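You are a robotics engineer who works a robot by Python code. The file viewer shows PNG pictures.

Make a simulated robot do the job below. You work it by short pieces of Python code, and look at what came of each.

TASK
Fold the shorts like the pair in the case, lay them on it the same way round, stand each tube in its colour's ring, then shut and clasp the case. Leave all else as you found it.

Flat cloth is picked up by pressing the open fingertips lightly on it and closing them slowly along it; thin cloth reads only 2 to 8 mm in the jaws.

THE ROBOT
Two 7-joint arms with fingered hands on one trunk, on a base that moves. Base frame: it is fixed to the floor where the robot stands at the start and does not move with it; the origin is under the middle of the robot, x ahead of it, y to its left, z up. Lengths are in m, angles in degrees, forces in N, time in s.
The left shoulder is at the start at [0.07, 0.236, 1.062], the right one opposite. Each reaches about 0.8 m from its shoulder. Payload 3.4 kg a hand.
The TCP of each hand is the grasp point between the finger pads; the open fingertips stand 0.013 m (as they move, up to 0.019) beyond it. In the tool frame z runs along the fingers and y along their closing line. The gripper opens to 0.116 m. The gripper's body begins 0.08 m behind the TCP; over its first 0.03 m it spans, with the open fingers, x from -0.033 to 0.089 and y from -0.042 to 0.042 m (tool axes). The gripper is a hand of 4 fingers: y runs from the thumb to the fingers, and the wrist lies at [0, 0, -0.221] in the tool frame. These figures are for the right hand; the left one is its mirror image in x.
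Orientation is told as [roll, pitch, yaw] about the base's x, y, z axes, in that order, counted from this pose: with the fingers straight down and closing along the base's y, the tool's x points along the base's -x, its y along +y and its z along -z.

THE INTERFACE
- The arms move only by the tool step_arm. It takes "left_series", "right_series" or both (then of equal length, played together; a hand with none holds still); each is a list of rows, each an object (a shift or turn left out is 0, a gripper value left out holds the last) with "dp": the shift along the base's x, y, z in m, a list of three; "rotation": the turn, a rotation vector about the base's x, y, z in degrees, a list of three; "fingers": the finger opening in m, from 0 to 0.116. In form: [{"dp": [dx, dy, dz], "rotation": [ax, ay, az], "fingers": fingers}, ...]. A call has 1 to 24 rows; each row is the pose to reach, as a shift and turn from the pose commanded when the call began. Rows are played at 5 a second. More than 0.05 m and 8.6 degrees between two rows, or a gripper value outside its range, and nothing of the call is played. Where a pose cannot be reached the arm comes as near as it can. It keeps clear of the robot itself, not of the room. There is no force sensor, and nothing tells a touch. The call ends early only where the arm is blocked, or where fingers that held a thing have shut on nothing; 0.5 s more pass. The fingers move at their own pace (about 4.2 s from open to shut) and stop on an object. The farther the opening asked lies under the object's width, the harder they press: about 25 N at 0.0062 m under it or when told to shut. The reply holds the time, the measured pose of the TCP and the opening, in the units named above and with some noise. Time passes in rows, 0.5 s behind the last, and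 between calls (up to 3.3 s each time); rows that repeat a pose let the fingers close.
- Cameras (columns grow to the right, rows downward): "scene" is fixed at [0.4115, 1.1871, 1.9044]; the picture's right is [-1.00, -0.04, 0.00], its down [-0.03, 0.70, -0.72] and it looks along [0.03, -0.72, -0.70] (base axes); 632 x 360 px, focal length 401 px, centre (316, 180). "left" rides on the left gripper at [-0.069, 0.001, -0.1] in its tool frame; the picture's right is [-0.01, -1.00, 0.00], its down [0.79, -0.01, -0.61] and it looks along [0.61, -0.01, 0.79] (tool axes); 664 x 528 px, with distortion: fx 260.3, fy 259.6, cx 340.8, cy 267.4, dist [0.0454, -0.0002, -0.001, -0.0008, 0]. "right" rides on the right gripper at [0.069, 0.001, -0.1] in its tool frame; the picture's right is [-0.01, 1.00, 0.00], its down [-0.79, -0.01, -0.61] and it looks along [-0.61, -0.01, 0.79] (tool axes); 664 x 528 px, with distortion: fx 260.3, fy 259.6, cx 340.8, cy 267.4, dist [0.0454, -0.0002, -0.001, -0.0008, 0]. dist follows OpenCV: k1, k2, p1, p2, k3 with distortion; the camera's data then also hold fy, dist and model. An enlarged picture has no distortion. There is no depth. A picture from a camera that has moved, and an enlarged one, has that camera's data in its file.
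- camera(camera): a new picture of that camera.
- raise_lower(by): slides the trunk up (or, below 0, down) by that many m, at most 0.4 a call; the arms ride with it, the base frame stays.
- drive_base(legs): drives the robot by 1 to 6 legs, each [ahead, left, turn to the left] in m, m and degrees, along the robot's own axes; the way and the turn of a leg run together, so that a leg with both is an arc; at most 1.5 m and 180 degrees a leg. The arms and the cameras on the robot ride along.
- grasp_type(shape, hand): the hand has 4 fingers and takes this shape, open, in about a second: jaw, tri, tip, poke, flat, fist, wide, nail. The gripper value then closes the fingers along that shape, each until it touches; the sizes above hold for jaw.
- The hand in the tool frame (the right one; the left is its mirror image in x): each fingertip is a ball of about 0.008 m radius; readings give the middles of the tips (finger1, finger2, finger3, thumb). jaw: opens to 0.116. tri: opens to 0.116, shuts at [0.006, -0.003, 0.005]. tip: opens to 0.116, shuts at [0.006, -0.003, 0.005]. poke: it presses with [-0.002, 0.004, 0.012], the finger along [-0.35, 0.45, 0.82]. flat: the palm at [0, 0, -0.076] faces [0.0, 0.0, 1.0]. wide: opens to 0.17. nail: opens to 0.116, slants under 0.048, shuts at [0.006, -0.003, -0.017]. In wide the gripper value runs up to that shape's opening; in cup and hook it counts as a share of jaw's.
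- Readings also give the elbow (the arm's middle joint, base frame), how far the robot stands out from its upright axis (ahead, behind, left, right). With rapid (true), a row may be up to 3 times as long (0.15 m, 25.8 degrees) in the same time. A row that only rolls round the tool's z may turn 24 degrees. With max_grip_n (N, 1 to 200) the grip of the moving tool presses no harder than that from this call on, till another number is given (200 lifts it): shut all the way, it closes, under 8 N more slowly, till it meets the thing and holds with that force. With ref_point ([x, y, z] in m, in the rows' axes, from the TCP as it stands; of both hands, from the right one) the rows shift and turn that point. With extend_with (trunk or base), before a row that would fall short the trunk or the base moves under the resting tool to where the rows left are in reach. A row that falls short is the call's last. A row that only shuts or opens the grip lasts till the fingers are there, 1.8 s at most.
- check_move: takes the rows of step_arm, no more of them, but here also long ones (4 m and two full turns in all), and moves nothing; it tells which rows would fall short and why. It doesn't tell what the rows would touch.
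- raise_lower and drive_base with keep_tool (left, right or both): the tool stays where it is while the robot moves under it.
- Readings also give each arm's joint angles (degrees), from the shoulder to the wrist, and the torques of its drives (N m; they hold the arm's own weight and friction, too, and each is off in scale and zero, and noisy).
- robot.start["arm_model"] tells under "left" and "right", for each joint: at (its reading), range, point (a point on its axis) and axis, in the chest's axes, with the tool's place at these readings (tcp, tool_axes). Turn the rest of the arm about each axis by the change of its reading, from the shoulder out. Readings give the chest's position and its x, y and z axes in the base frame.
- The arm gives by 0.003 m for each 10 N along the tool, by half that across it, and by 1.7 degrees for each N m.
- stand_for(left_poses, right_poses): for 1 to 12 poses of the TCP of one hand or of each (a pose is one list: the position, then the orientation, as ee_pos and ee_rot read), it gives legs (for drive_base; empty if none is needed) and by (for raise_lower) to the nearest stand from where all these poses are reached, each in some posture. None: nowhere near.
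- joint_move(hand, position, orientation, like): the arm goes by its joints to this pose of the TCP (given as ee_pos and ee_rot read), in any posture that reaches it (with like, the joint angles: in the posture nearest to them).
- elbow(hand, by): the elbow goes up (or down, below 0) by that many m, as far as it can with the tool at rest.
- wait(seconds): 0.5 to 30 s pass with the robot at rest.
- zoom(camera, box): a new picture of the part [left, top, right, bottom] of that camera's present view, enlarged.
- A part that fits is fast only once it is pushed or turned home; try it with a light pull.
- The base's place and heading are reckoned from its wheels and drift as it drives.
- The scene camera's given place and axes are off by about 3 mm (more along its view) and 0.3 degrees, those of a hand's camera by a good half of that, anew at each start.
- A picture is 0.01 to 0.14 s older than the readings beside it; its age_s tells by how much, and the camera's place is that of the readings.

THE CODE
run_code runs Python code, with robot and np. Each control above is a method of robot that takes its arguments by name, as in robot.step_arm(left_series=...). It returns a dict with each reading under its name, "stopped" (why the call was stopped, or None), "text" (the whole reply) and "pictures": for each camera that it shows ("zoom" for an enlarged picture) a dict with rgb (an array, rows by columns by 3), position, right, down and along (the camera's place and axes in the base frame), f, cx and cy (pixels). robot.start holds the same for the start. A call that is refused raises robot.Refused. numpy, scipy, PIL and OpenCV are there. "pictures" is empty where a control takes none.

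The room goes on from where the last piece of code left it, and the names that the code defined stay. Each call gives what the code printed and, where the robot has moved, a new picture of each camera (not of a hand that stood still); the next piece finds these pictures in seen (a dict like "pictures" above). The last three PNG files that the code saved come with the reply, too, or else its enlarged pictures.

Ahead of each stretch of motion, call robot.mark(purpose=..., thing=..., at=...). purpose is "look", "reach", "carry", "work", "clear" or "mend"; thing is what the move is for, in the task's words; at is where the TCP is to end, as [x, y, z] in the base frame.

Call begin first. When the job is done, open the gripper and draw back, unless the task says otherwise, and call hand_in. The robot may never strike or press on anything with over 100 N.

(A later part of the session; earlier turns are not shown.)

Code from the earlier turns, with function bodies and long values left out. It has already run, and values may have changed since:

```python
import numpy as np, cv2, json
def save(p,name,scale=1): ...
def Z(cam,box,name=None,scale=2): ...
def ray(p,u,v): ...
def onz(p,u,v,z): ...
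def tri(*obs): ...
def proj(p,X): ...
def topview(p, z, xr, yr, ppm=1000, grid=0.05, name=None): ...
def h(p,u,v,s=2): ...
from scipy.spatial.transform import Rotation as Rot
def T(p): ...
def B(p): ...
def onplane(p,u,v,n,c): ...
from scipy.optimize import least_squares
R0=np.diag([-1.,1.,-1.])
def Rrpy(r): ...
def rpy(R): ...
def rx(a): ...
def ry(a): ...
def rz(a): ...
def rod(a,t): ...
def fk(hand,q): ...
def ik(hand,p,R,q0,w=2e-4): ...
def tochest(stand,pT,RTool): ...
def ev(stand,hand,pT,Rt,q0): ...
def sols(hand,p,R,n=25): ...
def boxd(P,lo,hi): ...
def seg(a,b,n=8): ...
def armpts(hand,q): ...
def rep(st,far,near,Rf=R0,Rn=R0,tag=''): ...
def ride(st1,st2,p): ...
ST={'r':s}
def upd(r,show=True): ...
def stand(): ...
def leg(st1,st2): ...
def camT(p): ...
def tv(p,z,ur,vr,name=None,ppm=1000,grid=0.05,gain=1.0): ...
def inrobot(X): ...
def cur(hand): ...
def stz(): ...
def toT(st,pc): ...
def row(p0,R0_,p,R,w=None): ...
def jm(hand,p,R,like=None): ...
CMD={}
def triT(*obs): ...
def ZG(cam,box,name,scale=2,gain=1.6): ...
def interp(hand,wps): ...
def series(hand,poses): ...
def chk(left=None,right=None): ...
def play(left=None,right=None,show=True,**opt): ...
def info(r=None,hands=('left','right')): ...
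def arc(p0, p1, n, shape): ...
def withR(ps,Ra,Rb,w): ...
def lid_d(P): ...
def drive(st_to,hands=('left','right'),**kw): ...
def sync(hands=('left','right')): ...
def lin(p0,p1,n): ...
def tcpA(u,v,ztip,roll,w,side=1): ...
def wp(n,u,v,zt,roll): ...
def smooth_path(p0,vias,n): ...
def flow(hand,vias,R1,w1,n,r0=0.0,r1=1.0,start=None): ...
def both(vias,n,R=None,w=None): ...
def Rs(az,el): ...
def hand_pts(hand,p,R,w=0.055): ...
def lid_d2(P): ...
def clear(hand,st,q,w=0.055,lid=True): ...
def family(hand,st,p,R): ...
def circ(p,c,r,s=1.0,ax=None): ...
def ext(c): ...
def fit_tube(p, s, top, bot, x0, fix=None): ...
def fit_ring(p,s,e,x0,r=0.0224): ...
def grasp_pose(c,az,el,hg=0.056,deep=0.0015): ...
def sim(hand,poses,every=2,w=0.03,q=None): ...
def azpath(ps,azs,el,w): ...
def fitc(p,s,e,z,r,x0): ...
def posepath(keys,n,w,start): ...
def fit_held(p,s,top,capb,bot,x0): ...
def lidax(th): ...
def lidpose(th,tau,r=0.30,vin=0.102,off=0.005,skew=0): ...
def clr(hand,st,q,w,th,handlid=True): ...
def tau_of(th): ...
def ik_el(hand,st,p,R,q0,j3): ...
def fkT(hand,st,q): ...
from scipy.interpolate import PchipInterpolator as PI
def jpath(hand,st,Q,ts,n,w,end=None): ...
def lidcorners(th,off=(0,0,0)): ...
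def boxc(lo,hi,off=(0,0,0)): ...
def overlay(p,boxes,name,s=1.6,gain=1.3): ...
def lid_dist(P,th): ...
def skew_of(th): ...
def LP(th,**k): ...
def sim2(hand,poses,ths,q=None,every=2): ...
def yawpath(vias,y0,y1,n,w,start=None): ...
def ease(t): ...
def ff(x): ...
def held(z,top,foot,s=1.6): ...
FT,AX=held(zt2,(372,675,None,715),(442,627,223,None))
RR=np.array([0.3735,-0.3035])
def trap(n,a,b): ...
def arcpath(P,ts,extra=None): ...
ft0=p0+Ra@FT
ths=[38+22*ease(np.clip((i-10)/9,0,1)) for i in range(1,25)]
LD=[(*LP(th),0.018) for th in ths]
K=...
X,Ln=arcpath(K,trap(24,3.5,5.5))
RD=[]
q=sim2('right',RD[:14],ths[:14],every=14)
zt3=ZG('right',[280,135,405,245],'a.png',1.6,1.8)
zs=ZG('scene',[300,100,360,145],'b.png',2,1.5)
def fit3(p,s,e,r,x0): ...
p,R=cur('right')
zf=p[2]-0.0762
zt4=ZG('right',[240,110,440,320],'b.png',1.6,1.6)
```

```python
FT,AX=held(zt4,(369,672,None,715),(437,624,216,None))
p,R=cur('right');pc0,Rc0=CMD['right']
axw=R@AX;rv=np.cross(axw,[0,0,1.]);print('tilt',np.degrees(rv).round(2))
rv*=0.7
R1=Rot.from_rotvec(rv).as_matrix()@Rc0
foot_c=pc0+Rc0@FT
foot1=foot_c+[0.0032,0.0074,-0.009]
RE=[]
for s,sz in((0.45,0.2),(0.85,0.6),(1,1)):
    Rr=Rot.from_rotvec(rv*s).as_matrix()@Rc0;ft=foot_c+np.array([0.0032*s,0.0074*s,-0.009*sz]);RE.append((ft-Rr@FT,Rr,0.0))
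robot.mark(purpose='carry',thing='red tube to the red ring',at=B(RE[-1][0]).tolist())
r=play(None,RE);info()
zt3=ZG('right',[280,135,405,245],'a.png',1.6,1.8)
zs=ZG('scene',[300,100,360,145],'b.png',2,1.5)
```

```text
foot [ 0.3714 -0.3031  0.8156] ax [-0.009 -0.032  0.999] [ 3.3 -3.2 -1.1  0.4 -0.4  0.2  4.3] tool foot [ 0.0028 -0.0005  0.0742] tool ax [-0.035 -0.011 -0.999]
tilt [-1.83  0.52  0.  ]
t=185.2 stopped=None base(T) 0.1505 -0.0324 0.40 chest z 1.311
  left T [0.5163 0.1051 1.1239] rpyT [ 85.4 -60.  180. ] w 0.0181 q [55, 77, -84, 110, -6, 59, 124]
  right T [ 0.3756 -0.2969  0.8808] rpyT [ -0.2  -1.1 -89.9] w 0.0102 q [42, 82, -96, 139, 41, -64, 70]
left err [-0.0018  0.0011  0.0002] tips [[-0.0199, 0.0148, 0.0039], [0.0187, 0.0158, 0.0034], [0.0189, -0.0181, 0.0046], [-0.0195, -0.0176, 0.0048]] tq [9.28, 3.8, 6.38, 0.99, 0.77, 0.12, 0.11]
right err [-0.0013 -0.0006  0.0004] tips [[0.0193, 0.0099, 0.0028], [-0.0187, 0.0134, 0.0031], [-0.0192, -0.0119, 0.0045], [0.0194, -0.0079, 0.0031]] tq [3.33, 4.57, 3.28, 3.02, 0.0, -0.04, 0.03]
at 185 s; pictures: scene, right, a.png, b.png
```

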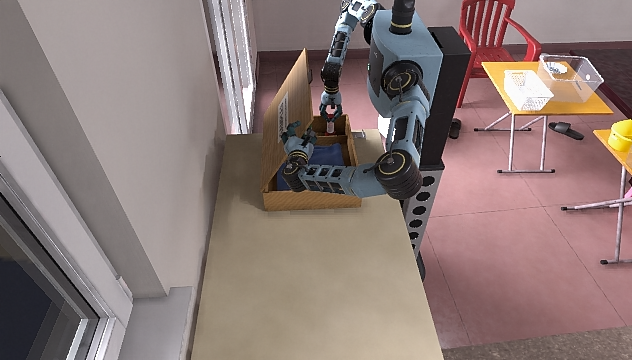

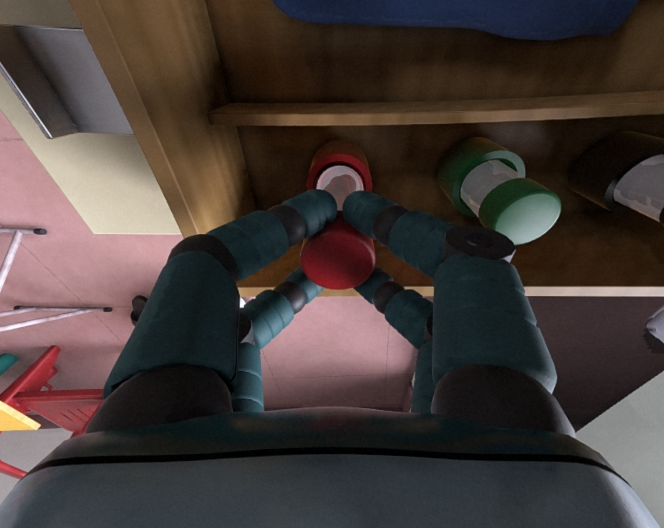

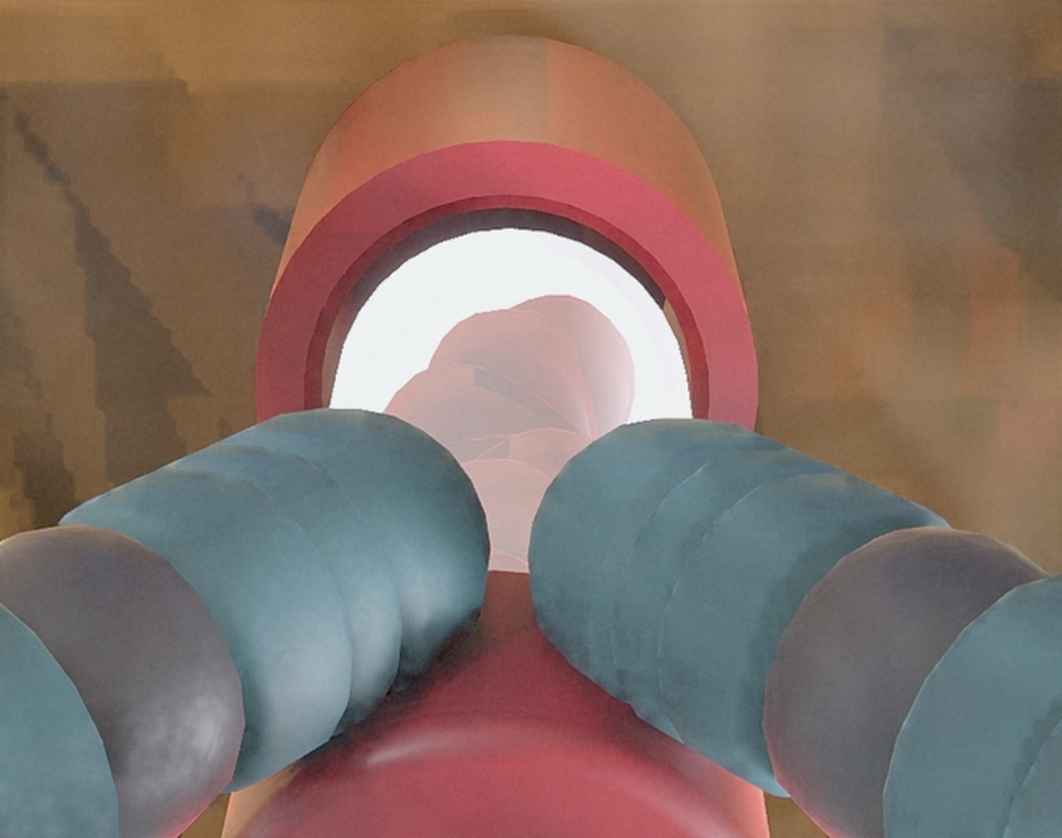

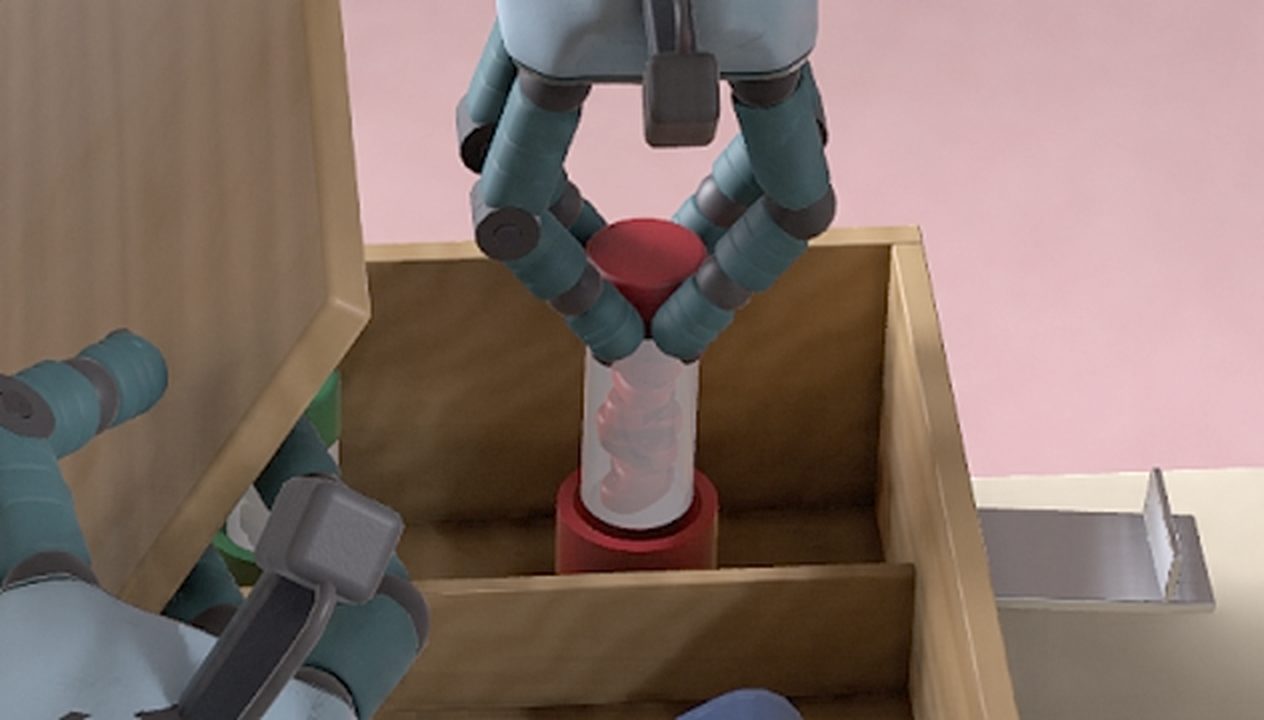

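```python
p0,Ra=CMD['right']
RF=[(p0+[-0.0003,0.0002,-dz],Ra,0.0) for dz in(0.003,0.007,0.013,0.021,0.029,0.034,0.036)]
robot.mark(purpose='carry',thing='red tube into the red ring',at=B(RF[-1][0]).tolist())
r=play(None,RF);info()
zt4=ZG('right',[240,110,440,320],'a.png',1.6,1.6)
zs=ZG('scene',[300,100,360,145],'b.png',2,1.5)
```

```text
t=187.3 stopped=None base(T) 0.1505 -0.0324 0.40 chest z 1.311
  left T [0.5168 0.1053 1.1242] rpyT [ 85.4 -59.9 180. ] w 0.0181 q [55, 77, -84, 110, -6, 60, 124]
  right T [ 0.3752 -0.2963  0.8447] rpyT [ -0.3  -1.1 -89.9] w 0.0102 q [39, 77, -98, 132, 37, -61, 72]
left err [-0.0012  0.0013  0.0005] tips [[-0.0199, 0.0148, 0.0039], [0.0187, 0.0158, 0.0034], [0.0189, -0.0181, 0.0046], [-0.0195, -0.0176, 0.0048]] tq [9.76, 4.74, 6.59, 0.82, 0.89, 0.05, 0.09]
right err [-0.0014 -0.0002  0.0003] tips [[0.0193, 0.0099, 0.0028], [-0.0187, 0.0134, 0.0031], [-0.0192, -0.0119, 0.0045], [0.0194, -0.0079, 0.0031]] tq [3.8, 5.08, 3.09, 3.06, 0.01, 0.04, -0.01]
at 187 s; pictures: scene, right, a.png, b.png
```

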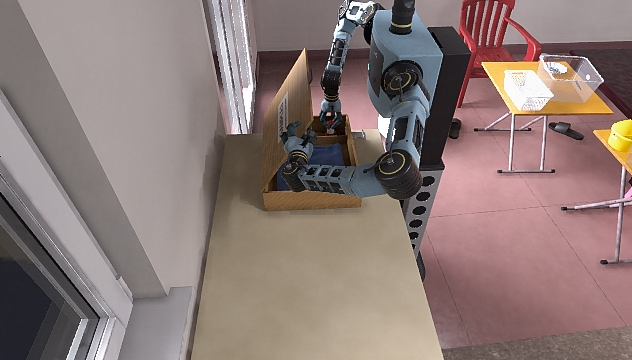

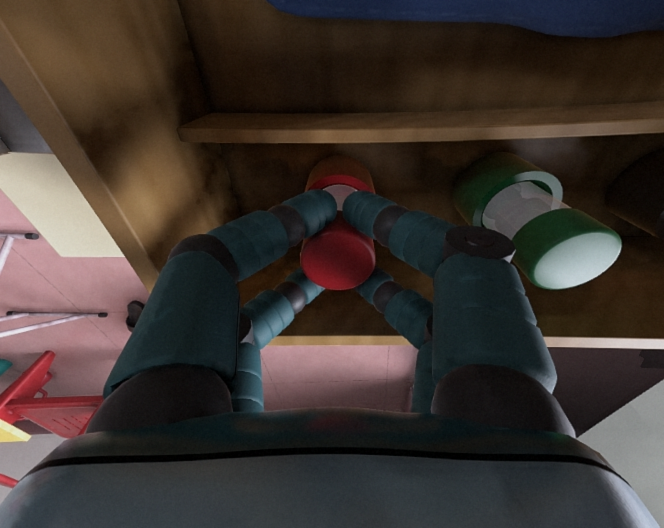

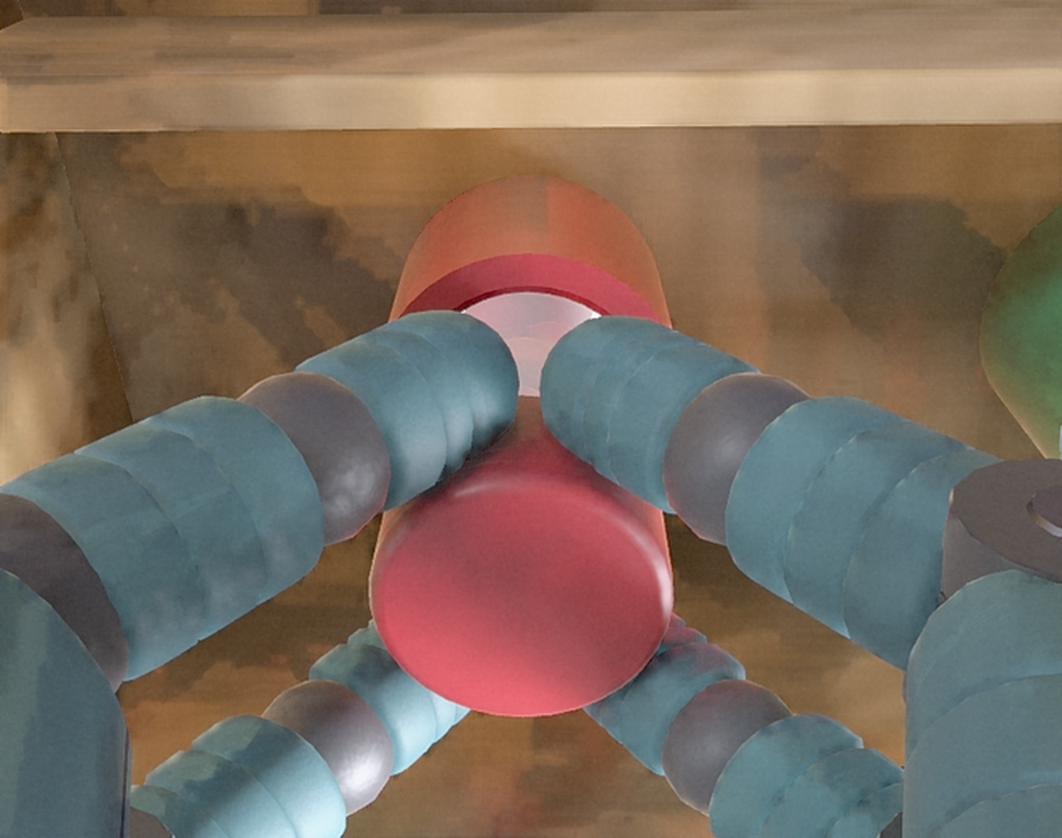

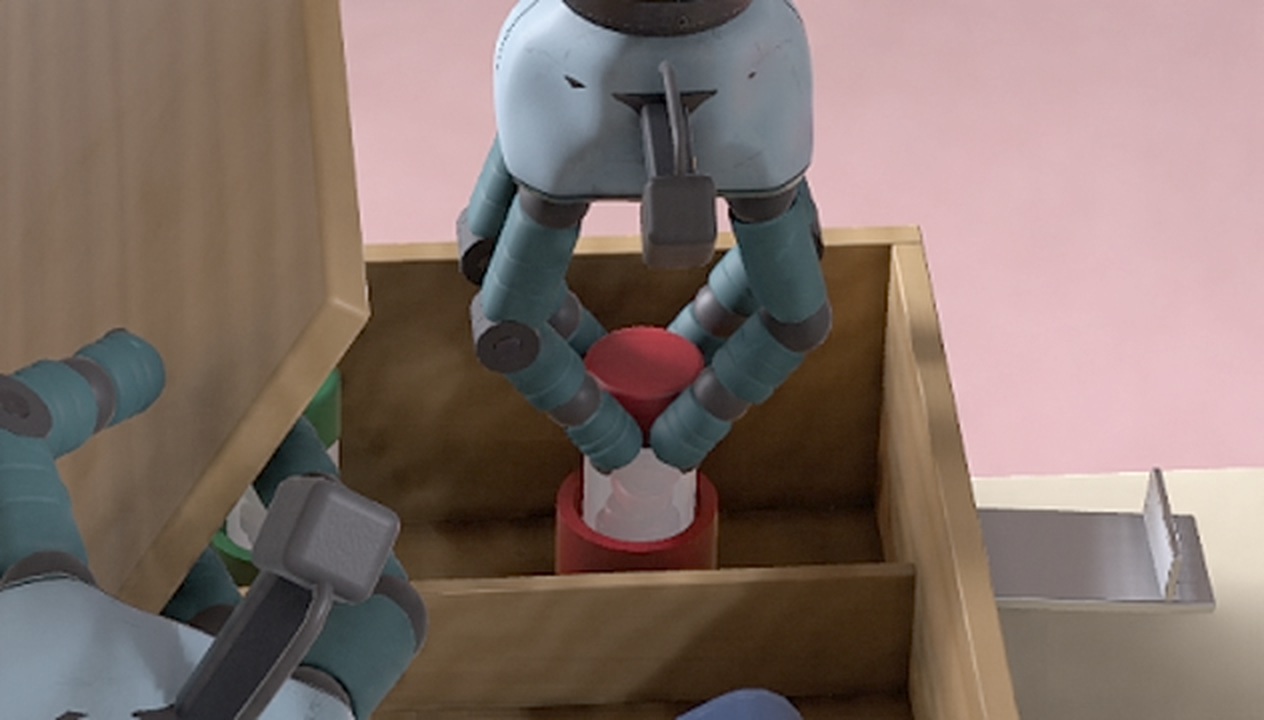

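```python
p0,Ra=CMD['right']
robot.mark(purpose='clear',thing='red tube',at=B(p0).tolist())
r=play(None,[(p0,Ra,0.032)]);info()
zs=ZG('scene',[300,100,360,145],'b.png',2,1.5)
def Rcl(hand,yaw,down):
    # hand from its own side, y up, camera toward the robot
    if hand=='right': return rz(-yaw)@rx(90-down)@R0
    return rz(yaw)@rx(-(90-down))@rz(180)@R0
print(Rcl('left',0,22).round(2),LP(0)[1].round(2))
st=stz()
for yaw,down in((25,35),(35,45),(45,35)):
    print('yaw,down',yaw,down)
    for hand,v in(('right',-0.24),('left',0.02)):
        R=Rcl(hand,yaw,down);fa=R@np.array([-0.35 if hand=='right' else 0.35,0.45,0.82]);print(' ',hand,'finger',fa.round(2))
        for p in([0.24,v,0.805],[0.28,v,0.868]):
            pc,Rc=tochest(st,p,R);S=[(m,q,toT(st,el)) for m,q,el in sols(hand,pc,Rc,25) if m>8 and q[2]<10 and q[1]<110 and q[0]<120];out=[]
            for m,q,el in S:
                if not any(np.abs(q-o).max()<25 for o in out): out.append(q);print('    ',p[2],q.round(0).astype(int),el.round(2))
```

```text
t=188.5 stopped=None base(T) 0.1505 -0.0324 0.40 chest z 1.311
  left T [0.5168 0.1053 1.1243] rpyT [ 85.4 -60.  180. ] w 0.0181 q [55, 77, -84, 110, -6, 60, 124]
  right T [ 0.376  -0.2962  0.8446] rpyT [ -0.2  -1.1 -89.9] w 0.0329 q [39, 77, -98, 132, 37, -61, 72]
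left err [-0.0012  0.0013  0.0006] tips [[-0.0199, 0.0148, 0.0039], [0.0187, 0.0158, 0.0034], [0.0189, -0.0181, 0.0046], [-0.0195, -0.0176, 0.0048]] tq [9.46, 4.75, 6.56, 0.8, 0.9, 0.05, 0.13]
right err [-0.0006 -0.0001  0.0002] tips [[0.0191, 0.0242, 0.0055], [-0.0186, 0.0249, 0.0047], [-0.0188, -0.0235, 0.005], [0.0176, -0.024, 0.005]] tq [3.91, 4.74, 3.14, 2.73, -0.02, 0.03, -0.02]
[[ 1.   -0.    0.  ]
 [-0.   -0.37 -0.93]
 [ 0.    0.93 -0.37]] [[ 1.    0.   -0.  ]
 [-0.   -0.37 -0.93]
 [-0.    0.93 -0.37]]
yaw,down 25 35
  right finger [ 0.71  0.69 -0.1 ]
     0.805 [-23  73 -73 103  40  34 -28] [ 0.19 -0.52  1.21]
     0.805 [  -7   74  -92  103 -132  -37  146] [ 0.21 -0.52  1.21]
     0.805 [  28   69 -134  103   64   46  -43] [ 0.26 -0.52  1.2 ]
     0.868 [-40  86 -53 119  45  29 -29] [ 0.21 -0.54  1.27]
     0.868 [  3  87 -97 119  49  31 -32] [ 0.22 -0.54  1.27]
     0.868 [  28   86 -123  119   52   32  -34] [ 0.23 -0.54  1.27]
     0.868 [ -44   86  -48  119 -136  -29  151] [ 0.21 -0.54  1.27]
  left finger [ 0.71 -0.69 -0.1 ]
     0.805 [   1   55 -101  109   91   30  -79] [0.21 0.41 1.13]
     0.805 [ -28   53  -67  109 -107  -14  107] [0.14 0.41 1.14]
     0.805 [-31  52 -63 109  69  13 -71] [0.13 0.4  1.14]
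     0.805 [-41  48 -50 109  37   7 -44] [0.1  0.39 1.15]
     0.805 [-47  43 -42 109 -20   6   8] [0.08 0.38 1.15]
     0.805 [ -53   38  -34  109  120  -10 -136] [0.05 0.36 1.16]
     0.805 [  31   44 -137  109  -76  -50  105] [0.31 0.38 1.12]
     0.868 [ -17   63  -74  125  112   17 -105] [0.18 0.43 1.17]
     0.868 [  24   61 -119  125  -70  -34   89] [0.27 0.43 1.16]
     0.868 [-21  63 -70 125 -67 -16  72] [0.17 0.43 1.17]
     0.868 [-45  54 -43 125 -15  -5  11] [0.1  0.41 1.17]
     0.868 [-49  52 -39 125  15  -5 -20] [0.09 0.41 1.17]
     0.868 [ -55   45  -31  125 -124   10  113] [0.06 0.39 1.17]
yaw,down 35 45
  right finger [ 0.8   0.53 -0.26]
     0.805 [-26  75 -74 112  76  30 -59] [ 0.19 -0.53  1.22]
     0.805 [   0   75 -103  112  -97  -36  119] [ 0.22 -0.53  1.21]
     0.805 [ -38   74  -61  112 -108  -27  123] [ 0.17 -0.52  1.22]
     0.805 [  23   72 -129  112   88   42  -61] [ 0.25 -0.52  1.21]
     0.805 [  30   70 -138  112  -89  -45  119] [ 0.26 -0.52  1.2 ]
     0.868 [-48  88 -48 128  87  28 -65] [ 0.21 -0.54  1.27]
     0.868 [  1  88 -98 128  88  29 -65] [ 0.22 -0.54  1.27]
     0.868 [ -2  88 -94 128 -92 -29 115] [ 0.22 -0.54  1.27]
     0.868 [-52  88 -43 128 -93 -27 115] [ 0.21 -0.54  1.27]
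  left finger [ 0.8  -0.53 -0.26]
     0.805 [  12   49 -116  115  -59  -49   85] [0.25 0.39 1.11]
     0.805 [-28  51 -70 115 -63 -28  66] [0.13 0.4  1.14]
     0.805 [ -38   48  -59  115  119   22 -121] [0.1  0.39 1.14]
     0.805 [ -52   39  -42  115  134   12 -146] [0.05 0.36 1.16]
     0.805 [-54  38 -40 115 -41 -11  28] [0.05 0.36 1.16]
     0.868 [  -8   60  -87  131  134   39 -120] [0.19 0.43 1.15]
     0.868 [  26   55 -123  131  -48  -52   76] [0.28 0.41 1.14]
     0.868 [-15  59 -80 131 -45 -37  56] [0.18 0.42 1.15]
     0.868 [-47  50 -47 131 -31 -25  28] [0.09 0.4  1.17]
yaw,down 45 35
  right finger [ 0.9   0.41 -0.1 ]
     0.805 [-14  69 -92 103  71  51 -47] [ 0.19 -0.51  1.19]
     0.805 [ -24   68  -81  103 -113  -48  134] [ 0.18 -0.51  1.19]
     0.805 [-49  64 -50 103  52  39 -38] [ 0.13 -0.5   1.2 ]
     0.805 [  17   63 -131  103   84   63  -50] [ 0.25 -0.5   1.17]
     0.868 [ -44   80  -56  120 -109  -41  130] [ 0.18 -0.53  1.25]
     0.868 [  20   80 -125  120 -100  -51  127] [ 0.23 -0.53  1.24]
  left finger [ 0.9  -0.41 -0.1 ]
     0.805 [  -2   47 -106  105  -82  -53  103] [0.2  0.38 1.1 ]
     0.805 [-23  48 -81 105 -93 -40 102] [0.14 0.39 1.12]
     0.805 [-14  48 -92 105  92  46 -78] [0.17 0.39 1.11]
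     0.805 [ -48   39  -50  105 -116  -23  110] [0.06 0.36 1.15]
     0.805 [-49  39 -49 105  62  22 -69] [0.06 0.36 1.15]
     0.868 [  12   53 -116  123  110   57  -87] [0.24 0.41 1.13]
     0.868 [-14  56 -88 123 104  44 -92] [0.17 0.42 1.14]
     0.868 [-42  51 -57 123  98  28 -97] [0.1  0.4  1.16]
     0.868 [-20  56 -81 123 -77 -40  87] [0.16 0.41 1.14]
     0.868 [  32   43 -139  123  -63  -71  100] [0.31 0.38 1.12]
at 189 s; pictures: scene, right, b.png
```

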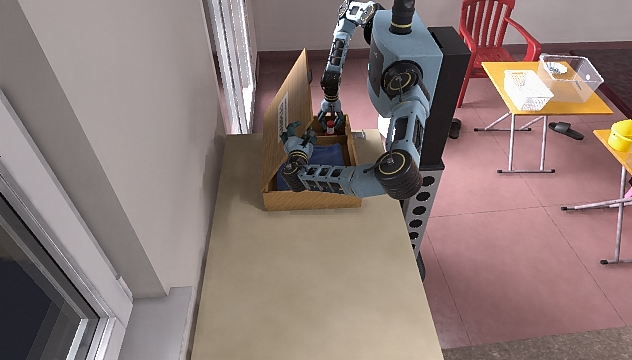

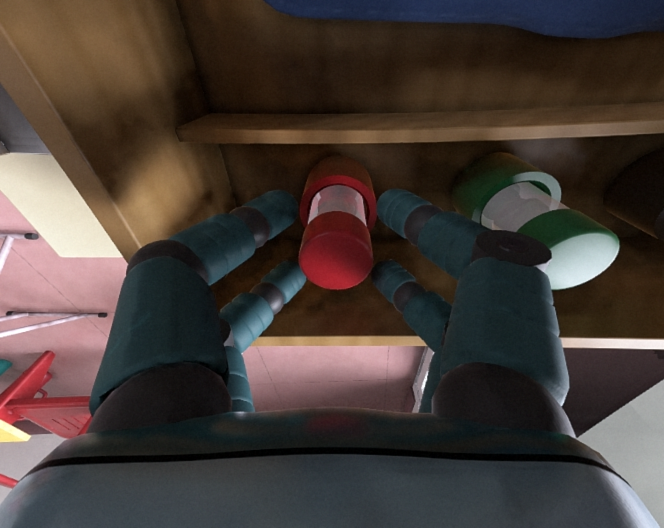

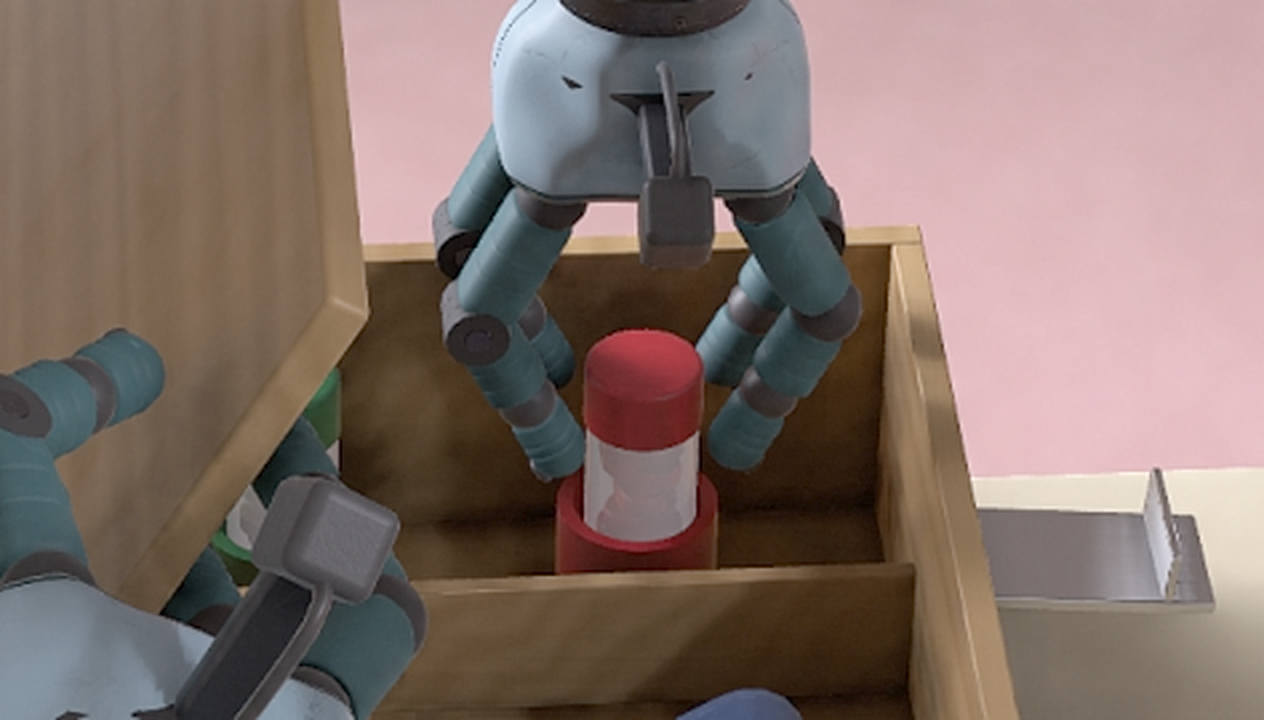

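```python
zq=ZG('right',[280,130,640,330],'a.png',1.6,1.6)
p0,Ra=CMD['right'];st=stz();q0=np.array(ST['r']['right_joint angles'])
Rw=Rcl('right',25,35);pw=np.array([0.205,-0.325,0.835])
def slerp(Ra,Rb,t): return Rot.from_rotvec(Rot.from_matrix(Rb@Ra.T).as_rotvec()*t).as_matrix()@Ra
print('turn',np.degrees(Rot.from_matrix(Rw@Ra.T).magnitude()))
K=[[*p0,0],[p0[0],p0[1]-0.001,0.868,0.0],[0.37,-0.31,0.895,0.09],[0.335,-0.36,0.915,0.33],[0.26,-0.385,0.905,0.68],[0.212,-0.355,0.86,0.93],[*pw,1]]
f=PI([0,2.5,5,9,13.5,18,22],np.array(K),axis=0)
RG=[(f(min(i,22))[:3],slerp(Ra,Rw,f(min(i,22))[3]),0.032) for i in range(1,25)]
print(max(np.linalg.norm(a[0]-b[0]) for a,b in zip(RG,RG[1:])),max(np.degrees(Rot.from_matrix(a[1]@b[1].T).magnitude()) for a,b in zip(RG,RG[1:])))
ths=[60+(6.5-60)*(lambda t:0.85*t*t*(3-2*t)+0.15*t)(np.clip((i-7)/17,0,1)) for i in range(1,25)]
LG=[(*LP(th),0.018) for th in ths]
sim2('right',RG,ths,every=1);sim2('left',LG,ths,every=4);t=chk(LG,RG)
```

```text
turn 83.84682932590036
0.01986700420873753 6.952287050498096
1 60 [ 0.377 -0.296  0.853] [ 40  77 -96 133  39 -63  71] 0.0000 {'case': 0.015, 'lidH': 0.081, 'lidA': 0.091, 'wall': 0.427, 'el': [0.28, -0.53, 1.24]}
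2 60 [ 0.377 -0.297  0.863] [ 40  78 -96 135  40 -64  71] 0.0000 {'case': 0.014, 'lidH': 0.076, 'lidA': 0.086, 'wall': 0.427, 'el': [0.27, -0.53, 1.24]}
3 60 [ 0.376 -0.298  0.873] [ 41  80 -95 137  41 -64  70] 0.0000 {'case': 0.014, 'lidH': 0.072, 'lidA': 0.082, 'wall': 0.428, 'el': [0.27, -0.53, 1.25]}
4 60 [ 0.374 -0.303  0.885] [ 41  84 -95 140  39 -61  67] 0.0000 {'case': 0.015, 'lidH': 0.075, 'lidA': 0.084, 'wall': 0.436, 'el': [0.26, -0.54, 1.27]}
5 60 [ 0.37  -0.31   0.895] [ 40  90 -96 142  37 -57  64] 0.0000 {'case': 0.019, 'lidH': 0.081, 'lidA': 0.091, 'wall': 0.44, 'el': [0.24, -0.54, 1.29]}
6 60 [ 0.364 -0.32   0.902] [-12  97 -46 143  36 -47  64] 0.0049 {'case': 0.02, 'lidH': 0.088, 'lidA': 0.098, 'wall': 0.444, 'el': [0.24, -0.54, 1.32]}
7 60 [ 0.356 -0.335  0.909] [-27 111 -39 143  23 -31  77] 0.0084 {'case': 0.024, 'lidH': 0.103, 'lidA': 0.113, 'wall': 0.453, 'el': [0.28, -0.53, 1.37]}
8 59 [ 0.346 -0.349  0.913] [-20 115 -52 143   4 -22  87] 0.0066 {'case': 0.031, 'lidH': 0.122, 'lidA': 0.131, 'wall': 0.466, 'el': [0.27, -0.53, 1.39]}
9 57 [ 0.335 -0.36   0.915] [ -8 116 -69 143 -14 -18  93] 0.0005 {'case': 0.035, 'lidH': 0.136, 'lidA': 0.146, 'wall': 0.481, 'el': [0.25, -0.53, 1.4]}
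10 55 [ 0.321 -0.368  0.914] [ 10 116 -89 140 -32 -11  98] 0.0000 {'case': 0.034, 'lidH': 0.151, 'lidA': 0.161, 'wall': 0.497, 'el': [0.21, -0.53, 1.4]}
11 52 [ 0.303 -0.375  0.913] [  3 116 -90 136 -89 -16 147] 0.0000 {'case': 0.037, 'lidH': 0.169, 'lidA': 0.179, 'wall': 0.518, 'el': [0.22, -0.53, 1.4]}
12 48 [ 0.284 -0.381  0.91 ] [  -5  114  -89  131 -109  -26  160] 0.0000 {'case': 0.047, 'lidH': 0.182, 'lidA': 0.193, 'wall': 0.539, 'el': [0.23, -0.53, 1.4]}
13 44 [ 0.267 -0.385  0.907] [  -9  111  -90  126 -119  -34  163] 0.0000 {'case': 0.053, 'lidH': 0.179, 'lidA': 0.201, 'wall': 0.559, 'el': [0.23, -0.53, 1.38]}
14 40 [ 0.253 -0.384  0.902] [ -11  108  -91  121 -125  -40  163] 0.0000 {'case': 0.052, 'lidH': 0.167, 'lidA': 0.204, 'wall': 0.567, 'el': [0.23, -0.54, 1.37]}
15 35 [ 0.24  -0.38   0.893] [ -12  104  -92  116 -129  -44  161] 0.0000 {'case': 0.047, 'lidH': 0.154, 'lidA': 0.205, 'wall': 0.571, 'el': [0.23, -0.54, 1.35]}
16 31 [ 0.227 -0.372  0.882] [ -13   99  -93  111 -133  -48  160] 0.0000 {'case': 0.044, 'lidH': 0.142, 'lidA': 0.203, 'wall': 0.576, 'el': [0.22, -0.54, 1.33]}
17 27 [ 0.218 -0.363  0.87 ] [ -13   95  -93  106 -136  -50  158] 0.0000 {'case': 0.045, 'lidH': 0.13, 'lidA': 0.199, 'wall': 0.581, 'el': [0.22, -0.54, 1.3]}
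18 22 [ 0.212 -0.355  0.86 ] [ -13   91  -93  103 -137  -51  157] 0.0000 {'case': 0.047, 'lidH': 0.115, 'lidA': 0.194, 'wall': 0.584, 'el': [0.22, -0.54, 1.29]}
19 18 [ 0.209 -0.348  0.853] [ -13   89  -93  101 -139  -52  156] 0.0000 {'case': 0.049, 'lidH': 0.099, 'lidA': 0.189, 'wall': 0.587, 'el': [0.21, -0.54, 1.28]}
20 15 [ 0.207 -0.34   0.846] [ -13   87  -93   99 -140  -52  156] 0.0000 {'case': 0.052, 'lidH': 0.086, 'lidA': 0.183, 'wall': 0.589, 'el': [0.21, -0.54, 1.27]}
21 12 [ 0.206 -0.333  0.84 ] [ -13   85  -93   98 -141  -52  155] 0.0000 {'case': 0.054, 'lidH': 0.077, 'lidA': 0.178, 'wall': 0.59, 'el': [0.21, -0.54, 1.26]}
22 9 [ 0.205 -0.325  0.835] [ -12   83  -93   98 -140  -51  154] 0.0000 {'case': 0.054, 'lidH': 0.071, 'lidA': 0.172, 'wall': 0.59, 'el': [0.21, -0.54, 1.25]}
23 7 [ 0.205 -0.325  0.835] [ -12   83  -93   98 -140  -51  154] 0.0000 {'case': 0.054, 'lidH': 0.066, 'lidA': 0.173, 'wall': 0.59, 'el': [0.21, -0.54, 1.25]}
24 6 [ 0.205 -0.325  0.835] [ -12   83  -93   98 -140  -51  154] 0.0000 {'case': 0.054, 'lidH': 0.065, 'lidA': 0.173, 'wall': 0.59, 'el': [0.21, -0.54, 1.25]}
4 60 [0.518 0.104 1.124] [ 55  76 -84 109  -6  60 124] 0.0000 {'case': 0.217, 'lidH': 0.003, 'lidA': 0.154, 'wall': 0.273, 'el': [0.29, 0.46, 1.26]}
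8 59 [0.514 0.104 1.121] [ 55  77 -84 110  -6  60 123] 0.0000 {'case': 0.214, 'lidH': 0.003, 'lidA': 0.154, 'wall': 0.276, 'el': [0.29, 0.46, 1.26]}
12 48 [0.467 0.104 1.089] [ 51  80 -86 115 -12  59 109] 0.0000 {'case': 0.181, 'lidH': 0.003, 'lidA': 0.154, 'wall': 0.311, 'el': [0.27, 0.47, 1.27]}
16 31 [0.409 0.104 1.022] [ 44  83 -90 119 -20  51  86] 0.0000 {'case': 0.119, 'lidH': 0.003, 'lidA': 0.154, 'wall': 0.365, 'el': [0.26, 0.47, 1.26]}
20 15 [0.373 0.104 0.945] [ 34  79 -94 115 -19  42  58] 0.0000 {'case': 0.048, 'lidH': 0.003, 'lidA': 0.154, 'wall': 0.413, 'el': [0.26, 0.47, 1.24]}
24 6 [0.364 0.104 0.903] [ 29  75 -94 110 -16  39  43] 0.0000 {'case': 0.011, 'lidH': 0.002, 'lidA': 0.154, 'wall': 0.428, 'el': [0.26, 0.46, 1.22]}
right hand would fall short: row 6, 7, 8, 9 (row 6: joint 4 at its end (1 is at the shoulder); short by 0.006 m and 2.0 degrees; another posture of the arm reaches the last pose; with extend_with the robot looks for a place from which the rows are in reach)
at 189 s; pictures: scene, a.png
```

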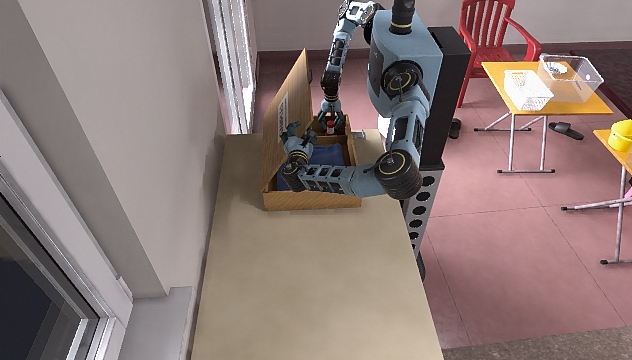

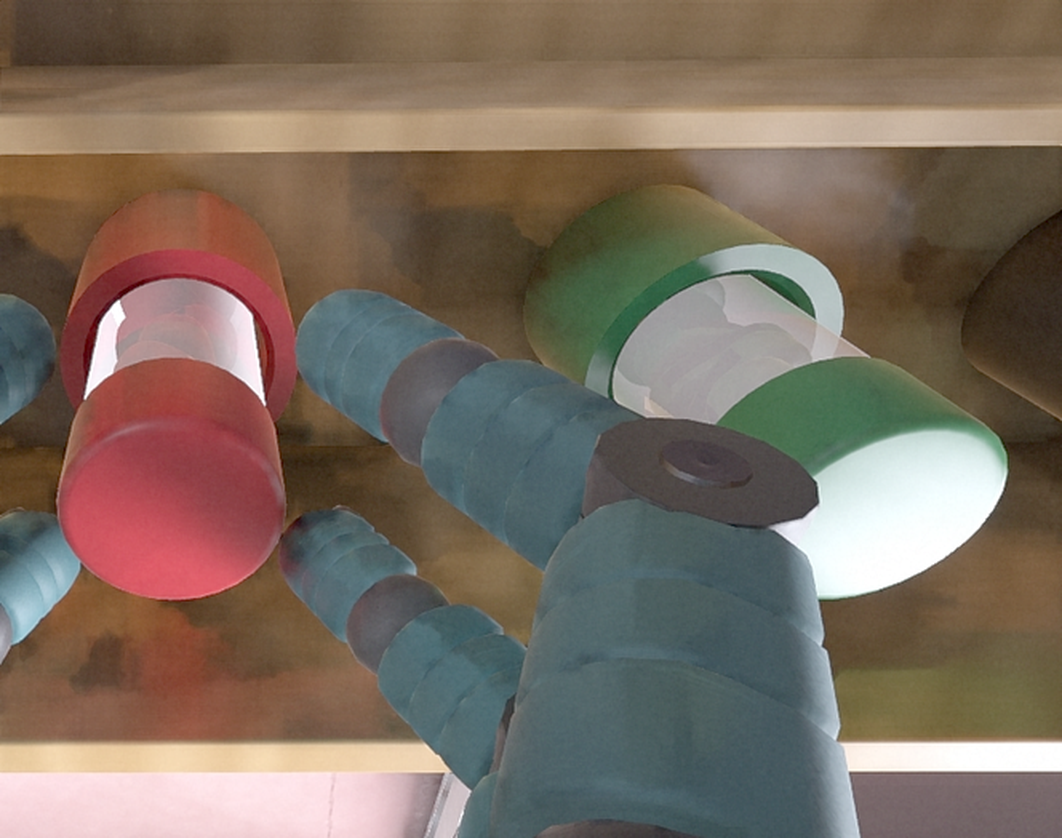

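```python
def Rlean(a,lean,yaw): return rz(a-90)@rx(lean)@rz(90-a)@rz(yaw)@R0
K=[[*p0,90,0,-90],[p0[0],p0[1]-0.001,0.868,90,3,-90],[0.373,-0.308,0.893,90,15,-88],[0.33,-0.335,0.908,78,32,-82],[0.26,-0.332,0.90,54,43,-76],[0.205,-0.295,0.865,31,46,-72],[0.19,-0.27,0.835,20,45,-70]]
f=PI([0,2.5,5,9.5,14,18.5,22],np.array(K),axis=0)
RG=[]
for i in range(1,25):
    x=f(min(i,22));R=Rlean(*x[3:])
    if i<4: R=slerp(Ra@Rlean(90,0,-90).T@R,R,i/4)
    RG.append((x[:3],R,0.032))
print(max(np.linalg.norm(a[0]-b[0]) for a,b in zip(RG,RG[1:])),max(np.degrees(Rot.from_matrix(a[1]@b[1].T).magnitude()) for a,b in zip(RG,RG[1:])))
sim2('right',RG,ths,every=1);t=chk(LG,RG)
```

```text
0.018814610565231624 5.559540375469846
1 60 [ 0.377 -0.296  0.854] [ 40  77 -96 133  39 -61  70] 0.0000 {'case': 0.015, 'lidH': 0.081, 'lidA': 0.091, 'wall': 0.427, 'el': [0.28, -0.53, 1.24]}
2 60 [ 0.377 -0.297  0.863] [ 40  80 -96 135  41 -60  68] 0.0000 {'case': 0.014, 'lidH': 0.077, 'lidA': 0.087, 'wall': 0.428, 'el': [0.27, -0.53, 1.25]}
3 60 [ 0.376 -0.298  0.873] [ 41  84 -95 136  45 -56  65] 0.0000 {'case': 0.014, 'lidH': 0.072, 'lidA': 0.082, 'wall': 0.428, 'el': [0.26, -0.54, 1.26]}
4 60 [ 0.375 -0.303  0.885] [ 41  90 -94 136  52 -48  56] 0.0000 {'case': 0.015, 'lidH': 0.07, 'lidA': 0.079, 'wall': 0.43, 'el': [0.24, -0.54, 1.29]}
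5 60 [ 0.373 -0.308  0.893] [ 41  95 -94 136  62 -41  45] 0.0000 {'case': 0.017, 'lidH': 0.07, 'lidA': 0.08, 'wall': 0.432, 'el': [0.22, -0.54, 1.3]}
6 60 [ 0.368 -0.314  0.898] [ 40  99 -94 134  71 -36  33] 0.0000 {'case': 0.018, 'lidH': 0.079, 'lidA': 0.089, 'wall': 0.438, 'el': [0.21, -0.54, 1.32]}
7 60 [ 0.359 -0.322  0.902] [ 39 103 -95 133  82 -30  18] 0.0000 {'case': 0.019, 'lidH': 0.097, 'lidA': 0.107, 'wall': 0.449, 'el': [0.2, -0.54, 1.33]}
8 59 [ 0.348 -0.33   0.906] [ 36 106 -96 132  95 -25   0] 0.0000 {'case': 0.021, 'lidH': 0.116, 'lidA': 0.125, 'wall': 0.461, 'el': [0.19, -0.54, 1.35]}
9 57 [ 0.336 -0.334  0.908] [  41  109 -104  131  109  -22  -19] 0.0000 {'case': 0.021, 'lidH': 0.131, 'lidA': 0.141, 'wall': 0.474, 'el': [0.18, -0.54, 1.35]}
10 55 [ 0.324 -0.335  0.908] [  48  112 -115  130  119  -21  -36] 0.0000 {'case': 0.019, 'lidH': 0.141, 'lidA': 0.151, 'wall': 0.488, 'el': [0.16, -0.53, 1.35]}
11 52 [ 0.309 -0.335  0.907] [  59  116 -127  130  127  -22  -51] 0.0000 {'case': 0.016, 'lidH': 0.152, 'lidA': 0.162, 'wall': 0.506, 'el': [0.13, -0.52, 1.35]}
12 48 [ 0.292 -0.334  0.905] [  68  124 -139  128  130  -24  -65] 0.0000 {'case': 0.018, 'lidH': 0.163, 'lidA': 0.173, 'wall': 0.526, 'el': [0.09, -0.51, 1.34]}
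13 44 [ 0.275 -0.333  0.903] [  74  132 -146  127  132  -27  -77] 0.0000 {'case': 0.027, 'lidH': 0.165, 'lidA': 0.182, 'wall': 0.546, 'el': [0.05, -0.49, 1.33]}
14 40 [ 0.26  -0.332  0.9  ] [  65  126 -146  127  163  -21 -111] 0.0057 {'case': 0.033, 'lidH': 0.155, 'lidA': 0.181, 'wall': 0.563, 'el': [0.08, -0.5, 1.35]}
15 35 [ 0.246 -0.328  0.895] [  63  129 -146  128  163  -20 -115] 0.0220 {'case': 0.04, 'lidH': 0.133, 'lidA': 0.171, 'wall': 0.573, 'el': [0.07, -0.49, 1.36]}
16 31 [ 0.232 -0.32   0.888] [  61  130 -146  130  163  -19 -119] 0.0415 {'case': 0.046, 'lidH': 0.109, 'lidA': 0.162, 'wall': 0.58, 'el': [0.07, -0.49, 1.37]}
17 27 [ 0.219 -0.309  0.879] [  59  130 -146  132  163  -16 -122] 0.0615 {'case': 0.049, 'lidH': 0.083, 'lidA': 0.155, 'wall': 0.586, 'el': [0.07, -0.49, 1.37]}
18 22 [ 0.209 -0.299  0.869] [  58  129 -146  134  163  -12 -124] 0.0796 {'case': 0.049, 'lidH': 0.061, 'lidA': 0.15, 'wall': 0.589, 'el': [0.07, -0.49, 1.37]}
19 18 [ 0.202 -0.291  0.861] [  57  127 -146  135  163   -9 -125] 0.0936 {'case': 0.048, 'lidH': 0.042, 'lidA': 0.149, 'wall': 0.589, 'el': [0.08, -0.5, 1.37]}
20 15 [ 0.196 -0.284  0.852] [  56  125 -146  136  163   -5 -125] 0.1060 {'case': 0.044, 'lidH': 0.03, 'lidA': 0.149, 'wall': 0.589, 'el': [0.09, -0.5, 1.37]}
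21 12 [ 0.192 -0.277  0.844] [  11   65 -137  114  100   81  -51] 0.0000 {'case': 0.066, 'lidH': 0.093, 'lidA': 0.178, 'wall': 0.573, 'el': [0.23, -0.51, 1.18]}
22 9 [ 0.19  -0.27   0.835] [   9   62 -135  112  104   84  -54] 0.0000 {'case': 0.068, 'lidH': 0.09, 'lidA': 0.177, 'wall': 0.574, 'el': [0.23, -0.5, 1.16]}
23 7 [ 0.19  -0.27   0.835] [   9   62 -135  112  104   84  -54] 0.0000 {'case': 0.068, 'lidH': 0.086, 'lidA': 0.183, 'wall': 0.574, 'el': [0.23, -0.5, 1.16]}
24 6 [ 0.19  -0.27   0.835] [   9   62 -135  112  104   84  -54] 0.0000 {'case': 0.068, 'lidH': 0.083, 'lidA': 0.186, 'wall': 0.574, 'el': [0.23, -0.5, 1.16]}
every row is in reach
at 189 s; pictures: scene
```

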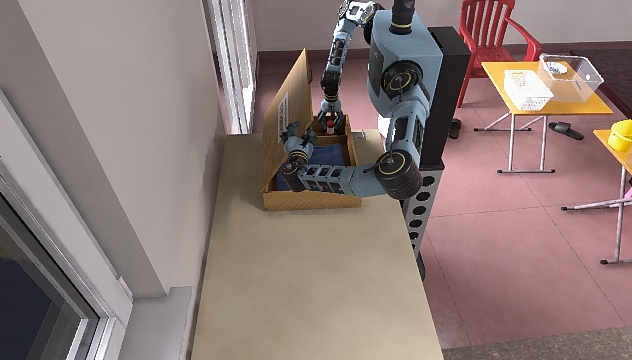

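```python
keysR=[((p0[0],p0[1]-0.001,0.870),(90,3,-90),[40,80,-96,135,42,-60,68]),
 ((0.373,-0.309,0.895),(90,17,-88),[41,95,-94,136,62,-41,45]),
 ((0.315,-0.335,0.910),(86,45,-76),[20,108,-94,122,75,0,5]),
 ((0.235,-0.315,0.885),(55,50,-66),[-10,92,-92,118,80,38,-40]),
 ((0.19,-0.275,0.838),(28,46,-64),[-20,70,-90,112,82,60,-55])]
Q=[q0]
for p,o,g in keysR:
    q,e=ik_el('right',st,np.array(p),Rlean(*o),np.array(g,float),g[2]);print(q.round(0),round(e,4));Q.append(q)
```

```text
[ 41.  82. -96. 136.  43. -58.  67.] 0.0
[ 41.  96. -94. 135.  66. -39.  40.] 0.0
[ 23. 105. -94. 120. -21.  33. 106.] 0.0
[-14.  95. -92. 118.  57.  46.  -6.] 0.0
[-28.  72. -90. 112.  86.  63. -53.] 0.0
at 189 s; pictures: none, as the robot has not moved
```

```python
def midkey(hand,p,g,wts):
    pc,_=tochest(st,p,np.eye(3));g=np.array(g,float)
    return least_squares(lambda q:np.r_[fk(hand,q)[0]-pc,1e-4*np.array(wts)*(q-g)/57],g,x_scale=50).x
qm=midkey('right',np.array([0.31,-0.335,0.908]),[18,104,-93,127,66,0,15],[1,1,3,1,5,5,5]);print(qm.round(0))
RG,qs=jpath('right',st,[q0,Q[1],Q[2],qm,Q[4],Q[5]],[0,0.08,0.2,0.46,0.74,1],24,0.032)
RG=[(p,R,0.032) for p,R,w in RG]
for (p,R,w),q,th in zip(RG,qs,ths): print(p.round(3),R[:,2].round(2),q.round(0).astype(int),clr('right',st,q,0.032,th))
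print(max(np.linalg.norm(a[0]-b[0]) for a,b in zip(RG,RG[1:])),max(np.degrees(Rot.from_matrix(a[1]@b[1].T).magnitude()) for a,b in zip(RG,RG[1:])))
t=chk(LG,RG)
```

```text
[ 16. 112. -93. 137.  66.   0.  15.]
[ 0.38  -0.293  0.854] [ 0. -0. -1.] [ 40  78 -97 133  38 -61  71] {'case': 0.014, 'lidH': 0.084, 'lidA': 0.093, 'wall': 0.431, 'el': [0.27, -0.53, 1.24]}
[ 0.382 -0.29   0.864] [ 0.01  0.03 -1.  ] [ 41  80 -97 135  40 -59  69] {'case': 0.017, 'lidH': 0.078, 'lidA': 0.087, 'wall': 0.429, 'el': [0.27, -0.53, 1.25]}
[ 0.38  -0.295  0.87 ] [-0.01  0.05 -1.  ] [ 41  83 -96 136  43 -57  67] {'case': 0.013, 'lidH': 0.074, 'lidA': 0.084, 'wall': 0.428, 'el': [0.26, -0.54, 1.26]}
[ 0.372 -0.3    0.875] [-0.05  0.11 -0.99] [ 41  87 -95 135  51 -53  60] {'case': 0.009, 'lidH': 0.071, 'lidA': 0.081, 'wall': 0.428, 'el': [0.25, -0.54, 1.28]}
[ 0.367 -0.301  0.885] [-0.06  0.22 -0.97] [ 41  92 -94 135  61 -46  49] {'case': 0.014, 'lidH': 0.07, 'lidA': 0.079, 'wall': 0.429, 'el': [0.23, -0.54, 1.29]}
[ 0.378 -0.306  0.895] [ 0.    0.29 -0.96] [ 41  96 -94 135  66 -39  40] {'case': 0.017, 'lidH': 0.072, 'lidA': 0.082, 'wall': 0.432, 'el': [0.22, -0.54, 1.31]}
[ 0.385 -0.316  0.9  ] [ 0.08  0.32 -0.95] [ 39 100 -94 135  66 -32  34] {'case': 0.017, 'lidH': 0.083, 'lidA': 0.093, 'wall': 0.43, 'el': [0.21, -0.54, 1.32]}
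[ 0.376 -0.327  0.902] [ 0.13  0.34 -0.93] [ 35 104 -94 136  66 -25  29] {'case': 0.018, 'lidH': 0.098, 'lidA': 0.108, 'wall': 0.441, 'el': [0.2, -0.54, 1.34]}
[ 0.356 -0.335  0.903] [ 0.15  0.35 -0.92] [ 29 108 -94 136  66 -17  24] {'case': 0.018, 'lidH': 0.114, 'lidA': 0.124, 'wall': 0.461, 'el': [0.19, -0.54, 1.36]}
[ 0.334 -0.338  0.904] [ 0.17  0.38 -0.91] [ 23 110 -93 137  66 -10  20] {'case': 0.02, 'lidH': 0.125, 'lidA': 0.135, 'wall': 0.484, 'el': [0.19, -0.54, 1.37]}
[ 0.317 -0.334  0.907] [ 0.19  0.41 -0.89] [ 17 112 -93 137  66  -2  16] {'case': 0.02, 'lidH': 0.13, 'lidA': 0.14, 'wall': 0.502, 'el': [0.2, -0.53, 1.38]}
[ 0.308 -0.326  0.907] [ 0.24  0.46 -0.86] [ 11 111 -93 136  66   7  12] {'case': 0.019, 'lidH': 0.13, 'lidA': 0.14, 'wall': 0.513, 'el': [0.21, -0.53, 1.38]}
[ 0.298 -0.327  0.902] [ 0.29  0.5  -0.82] [  5 109 -93 133  64  16   8] {'case': 0.015, 'lidH': 0.136, 'lidA': 0.146, 'wall': 0.525, 'el': [0.22, -0.54, 1.37]}
[ 0.284 -0.328  0.894] [ 0.34  0.53 -0.78] [ -1 106 -93 128  61  26   5] {'case': 0.018, 'lidH': 0.138, 'lidA': 0.155, 'wall': 0.541, 'el': [0.22, -0.54, 1.36]}
[ 0.267 -0.327  0.888] [ 0.38  0.57 -0.73] [ -7 102 -92 123  59  35   1] {'case': 0.02, 'lidH': 0.138, 'lidA': 0.164, 'wall': 0.561, 'el': [0.22, -0.54, 1.34]}
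[ 0.25  -0.32   0.884] [ 0.41  0.61 -0.68] [-12  98 -92 119  58  42  -3] {'case': 0.024, 'lidH': 0.128, 'lidA': 0.17, 'wall': 0.577, 'el': [0.22, -0.54, 1.32]}
[ 0.236 -0.308  0.885] [ 0.44  0.63 -0.64] [-15  94 -92 117  57  47  -7] {'case': 0.034, 'lidH': 0.11, 'lidA': 0.173, 'wall': 0.581, 'el': [0.22, -0.54, 1.3]}
[ 0.227 -0.297  0.884] [ 0.49  0.63 -0.61] [-18  91 -92 116  59  51 -13] {'case': 0.042, 'lidH': 0.092, 'lidA': 0.175, 'wall': 0.586, 'el': [0.21, -0.54, 1.29]}
[ 0.221 -0.29   0.879] [ 0.53  0.6  -0.59] [-21  87 -91 115  63  55 -20] {'case': 0.046, 'lidH': 0.079, 'lidA': 0.179, 'wall': 0.59, 'el': [0.21, -0.54, 1.27]}
[ 0.216 -0.286  0.873] [ 0.58  0.55 -0.6 ] [-23  84 -91 114  67  58 -27] {'case': 0.049, 'lidH': 0.073, 'lidA': 0.185, 'wall': 0.59, 'el': [0.2, -0.54, 1.26]}
[ 0.211 -0.283  0.864] [ 0.61  0.5  -0.62] [-25  81 -91 113  72  60 -35] {'case': 0.052, 'lidH': 0.072, 'lidA': 0.191, 'wall': 0.59, 'el': [0.19, -0.53, 1.24]}
[ 0.206 -0.28   0.854] [ 0.63  0.44 -0.64] [-27  77 -90 112  77  62 -42] {'case': 0.056, 'lidH': 0.073, 'lidA': 0.197, 'wall': 0.59, 'el': [0.18, -0.53, 1.23]}
[ 0.2   -0.276  0.845] [ 0.64  0.38 -0.67] [-28  75 -90 112  82  63 -48] {'case': 0.062, 'lidH': 0.076, 'lidA': 0.202, 'wall': 0.59, 'el': [0.18, -0.52, 1.22]}
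[ 0.194 -0.271  0.837] [ 0.63  0.34 -0.7 ] [-28  72 -90 112  86  63 -53] {'case': 0.067, 'lidH': 0.081, 'lidA': 0.205, 'wall': 0.59, 'el': [0.17, -0.52, 1.21]}
0.02267727115723134 6.302338139124501
every row is in reach
at 189 s; pictures: scene
```

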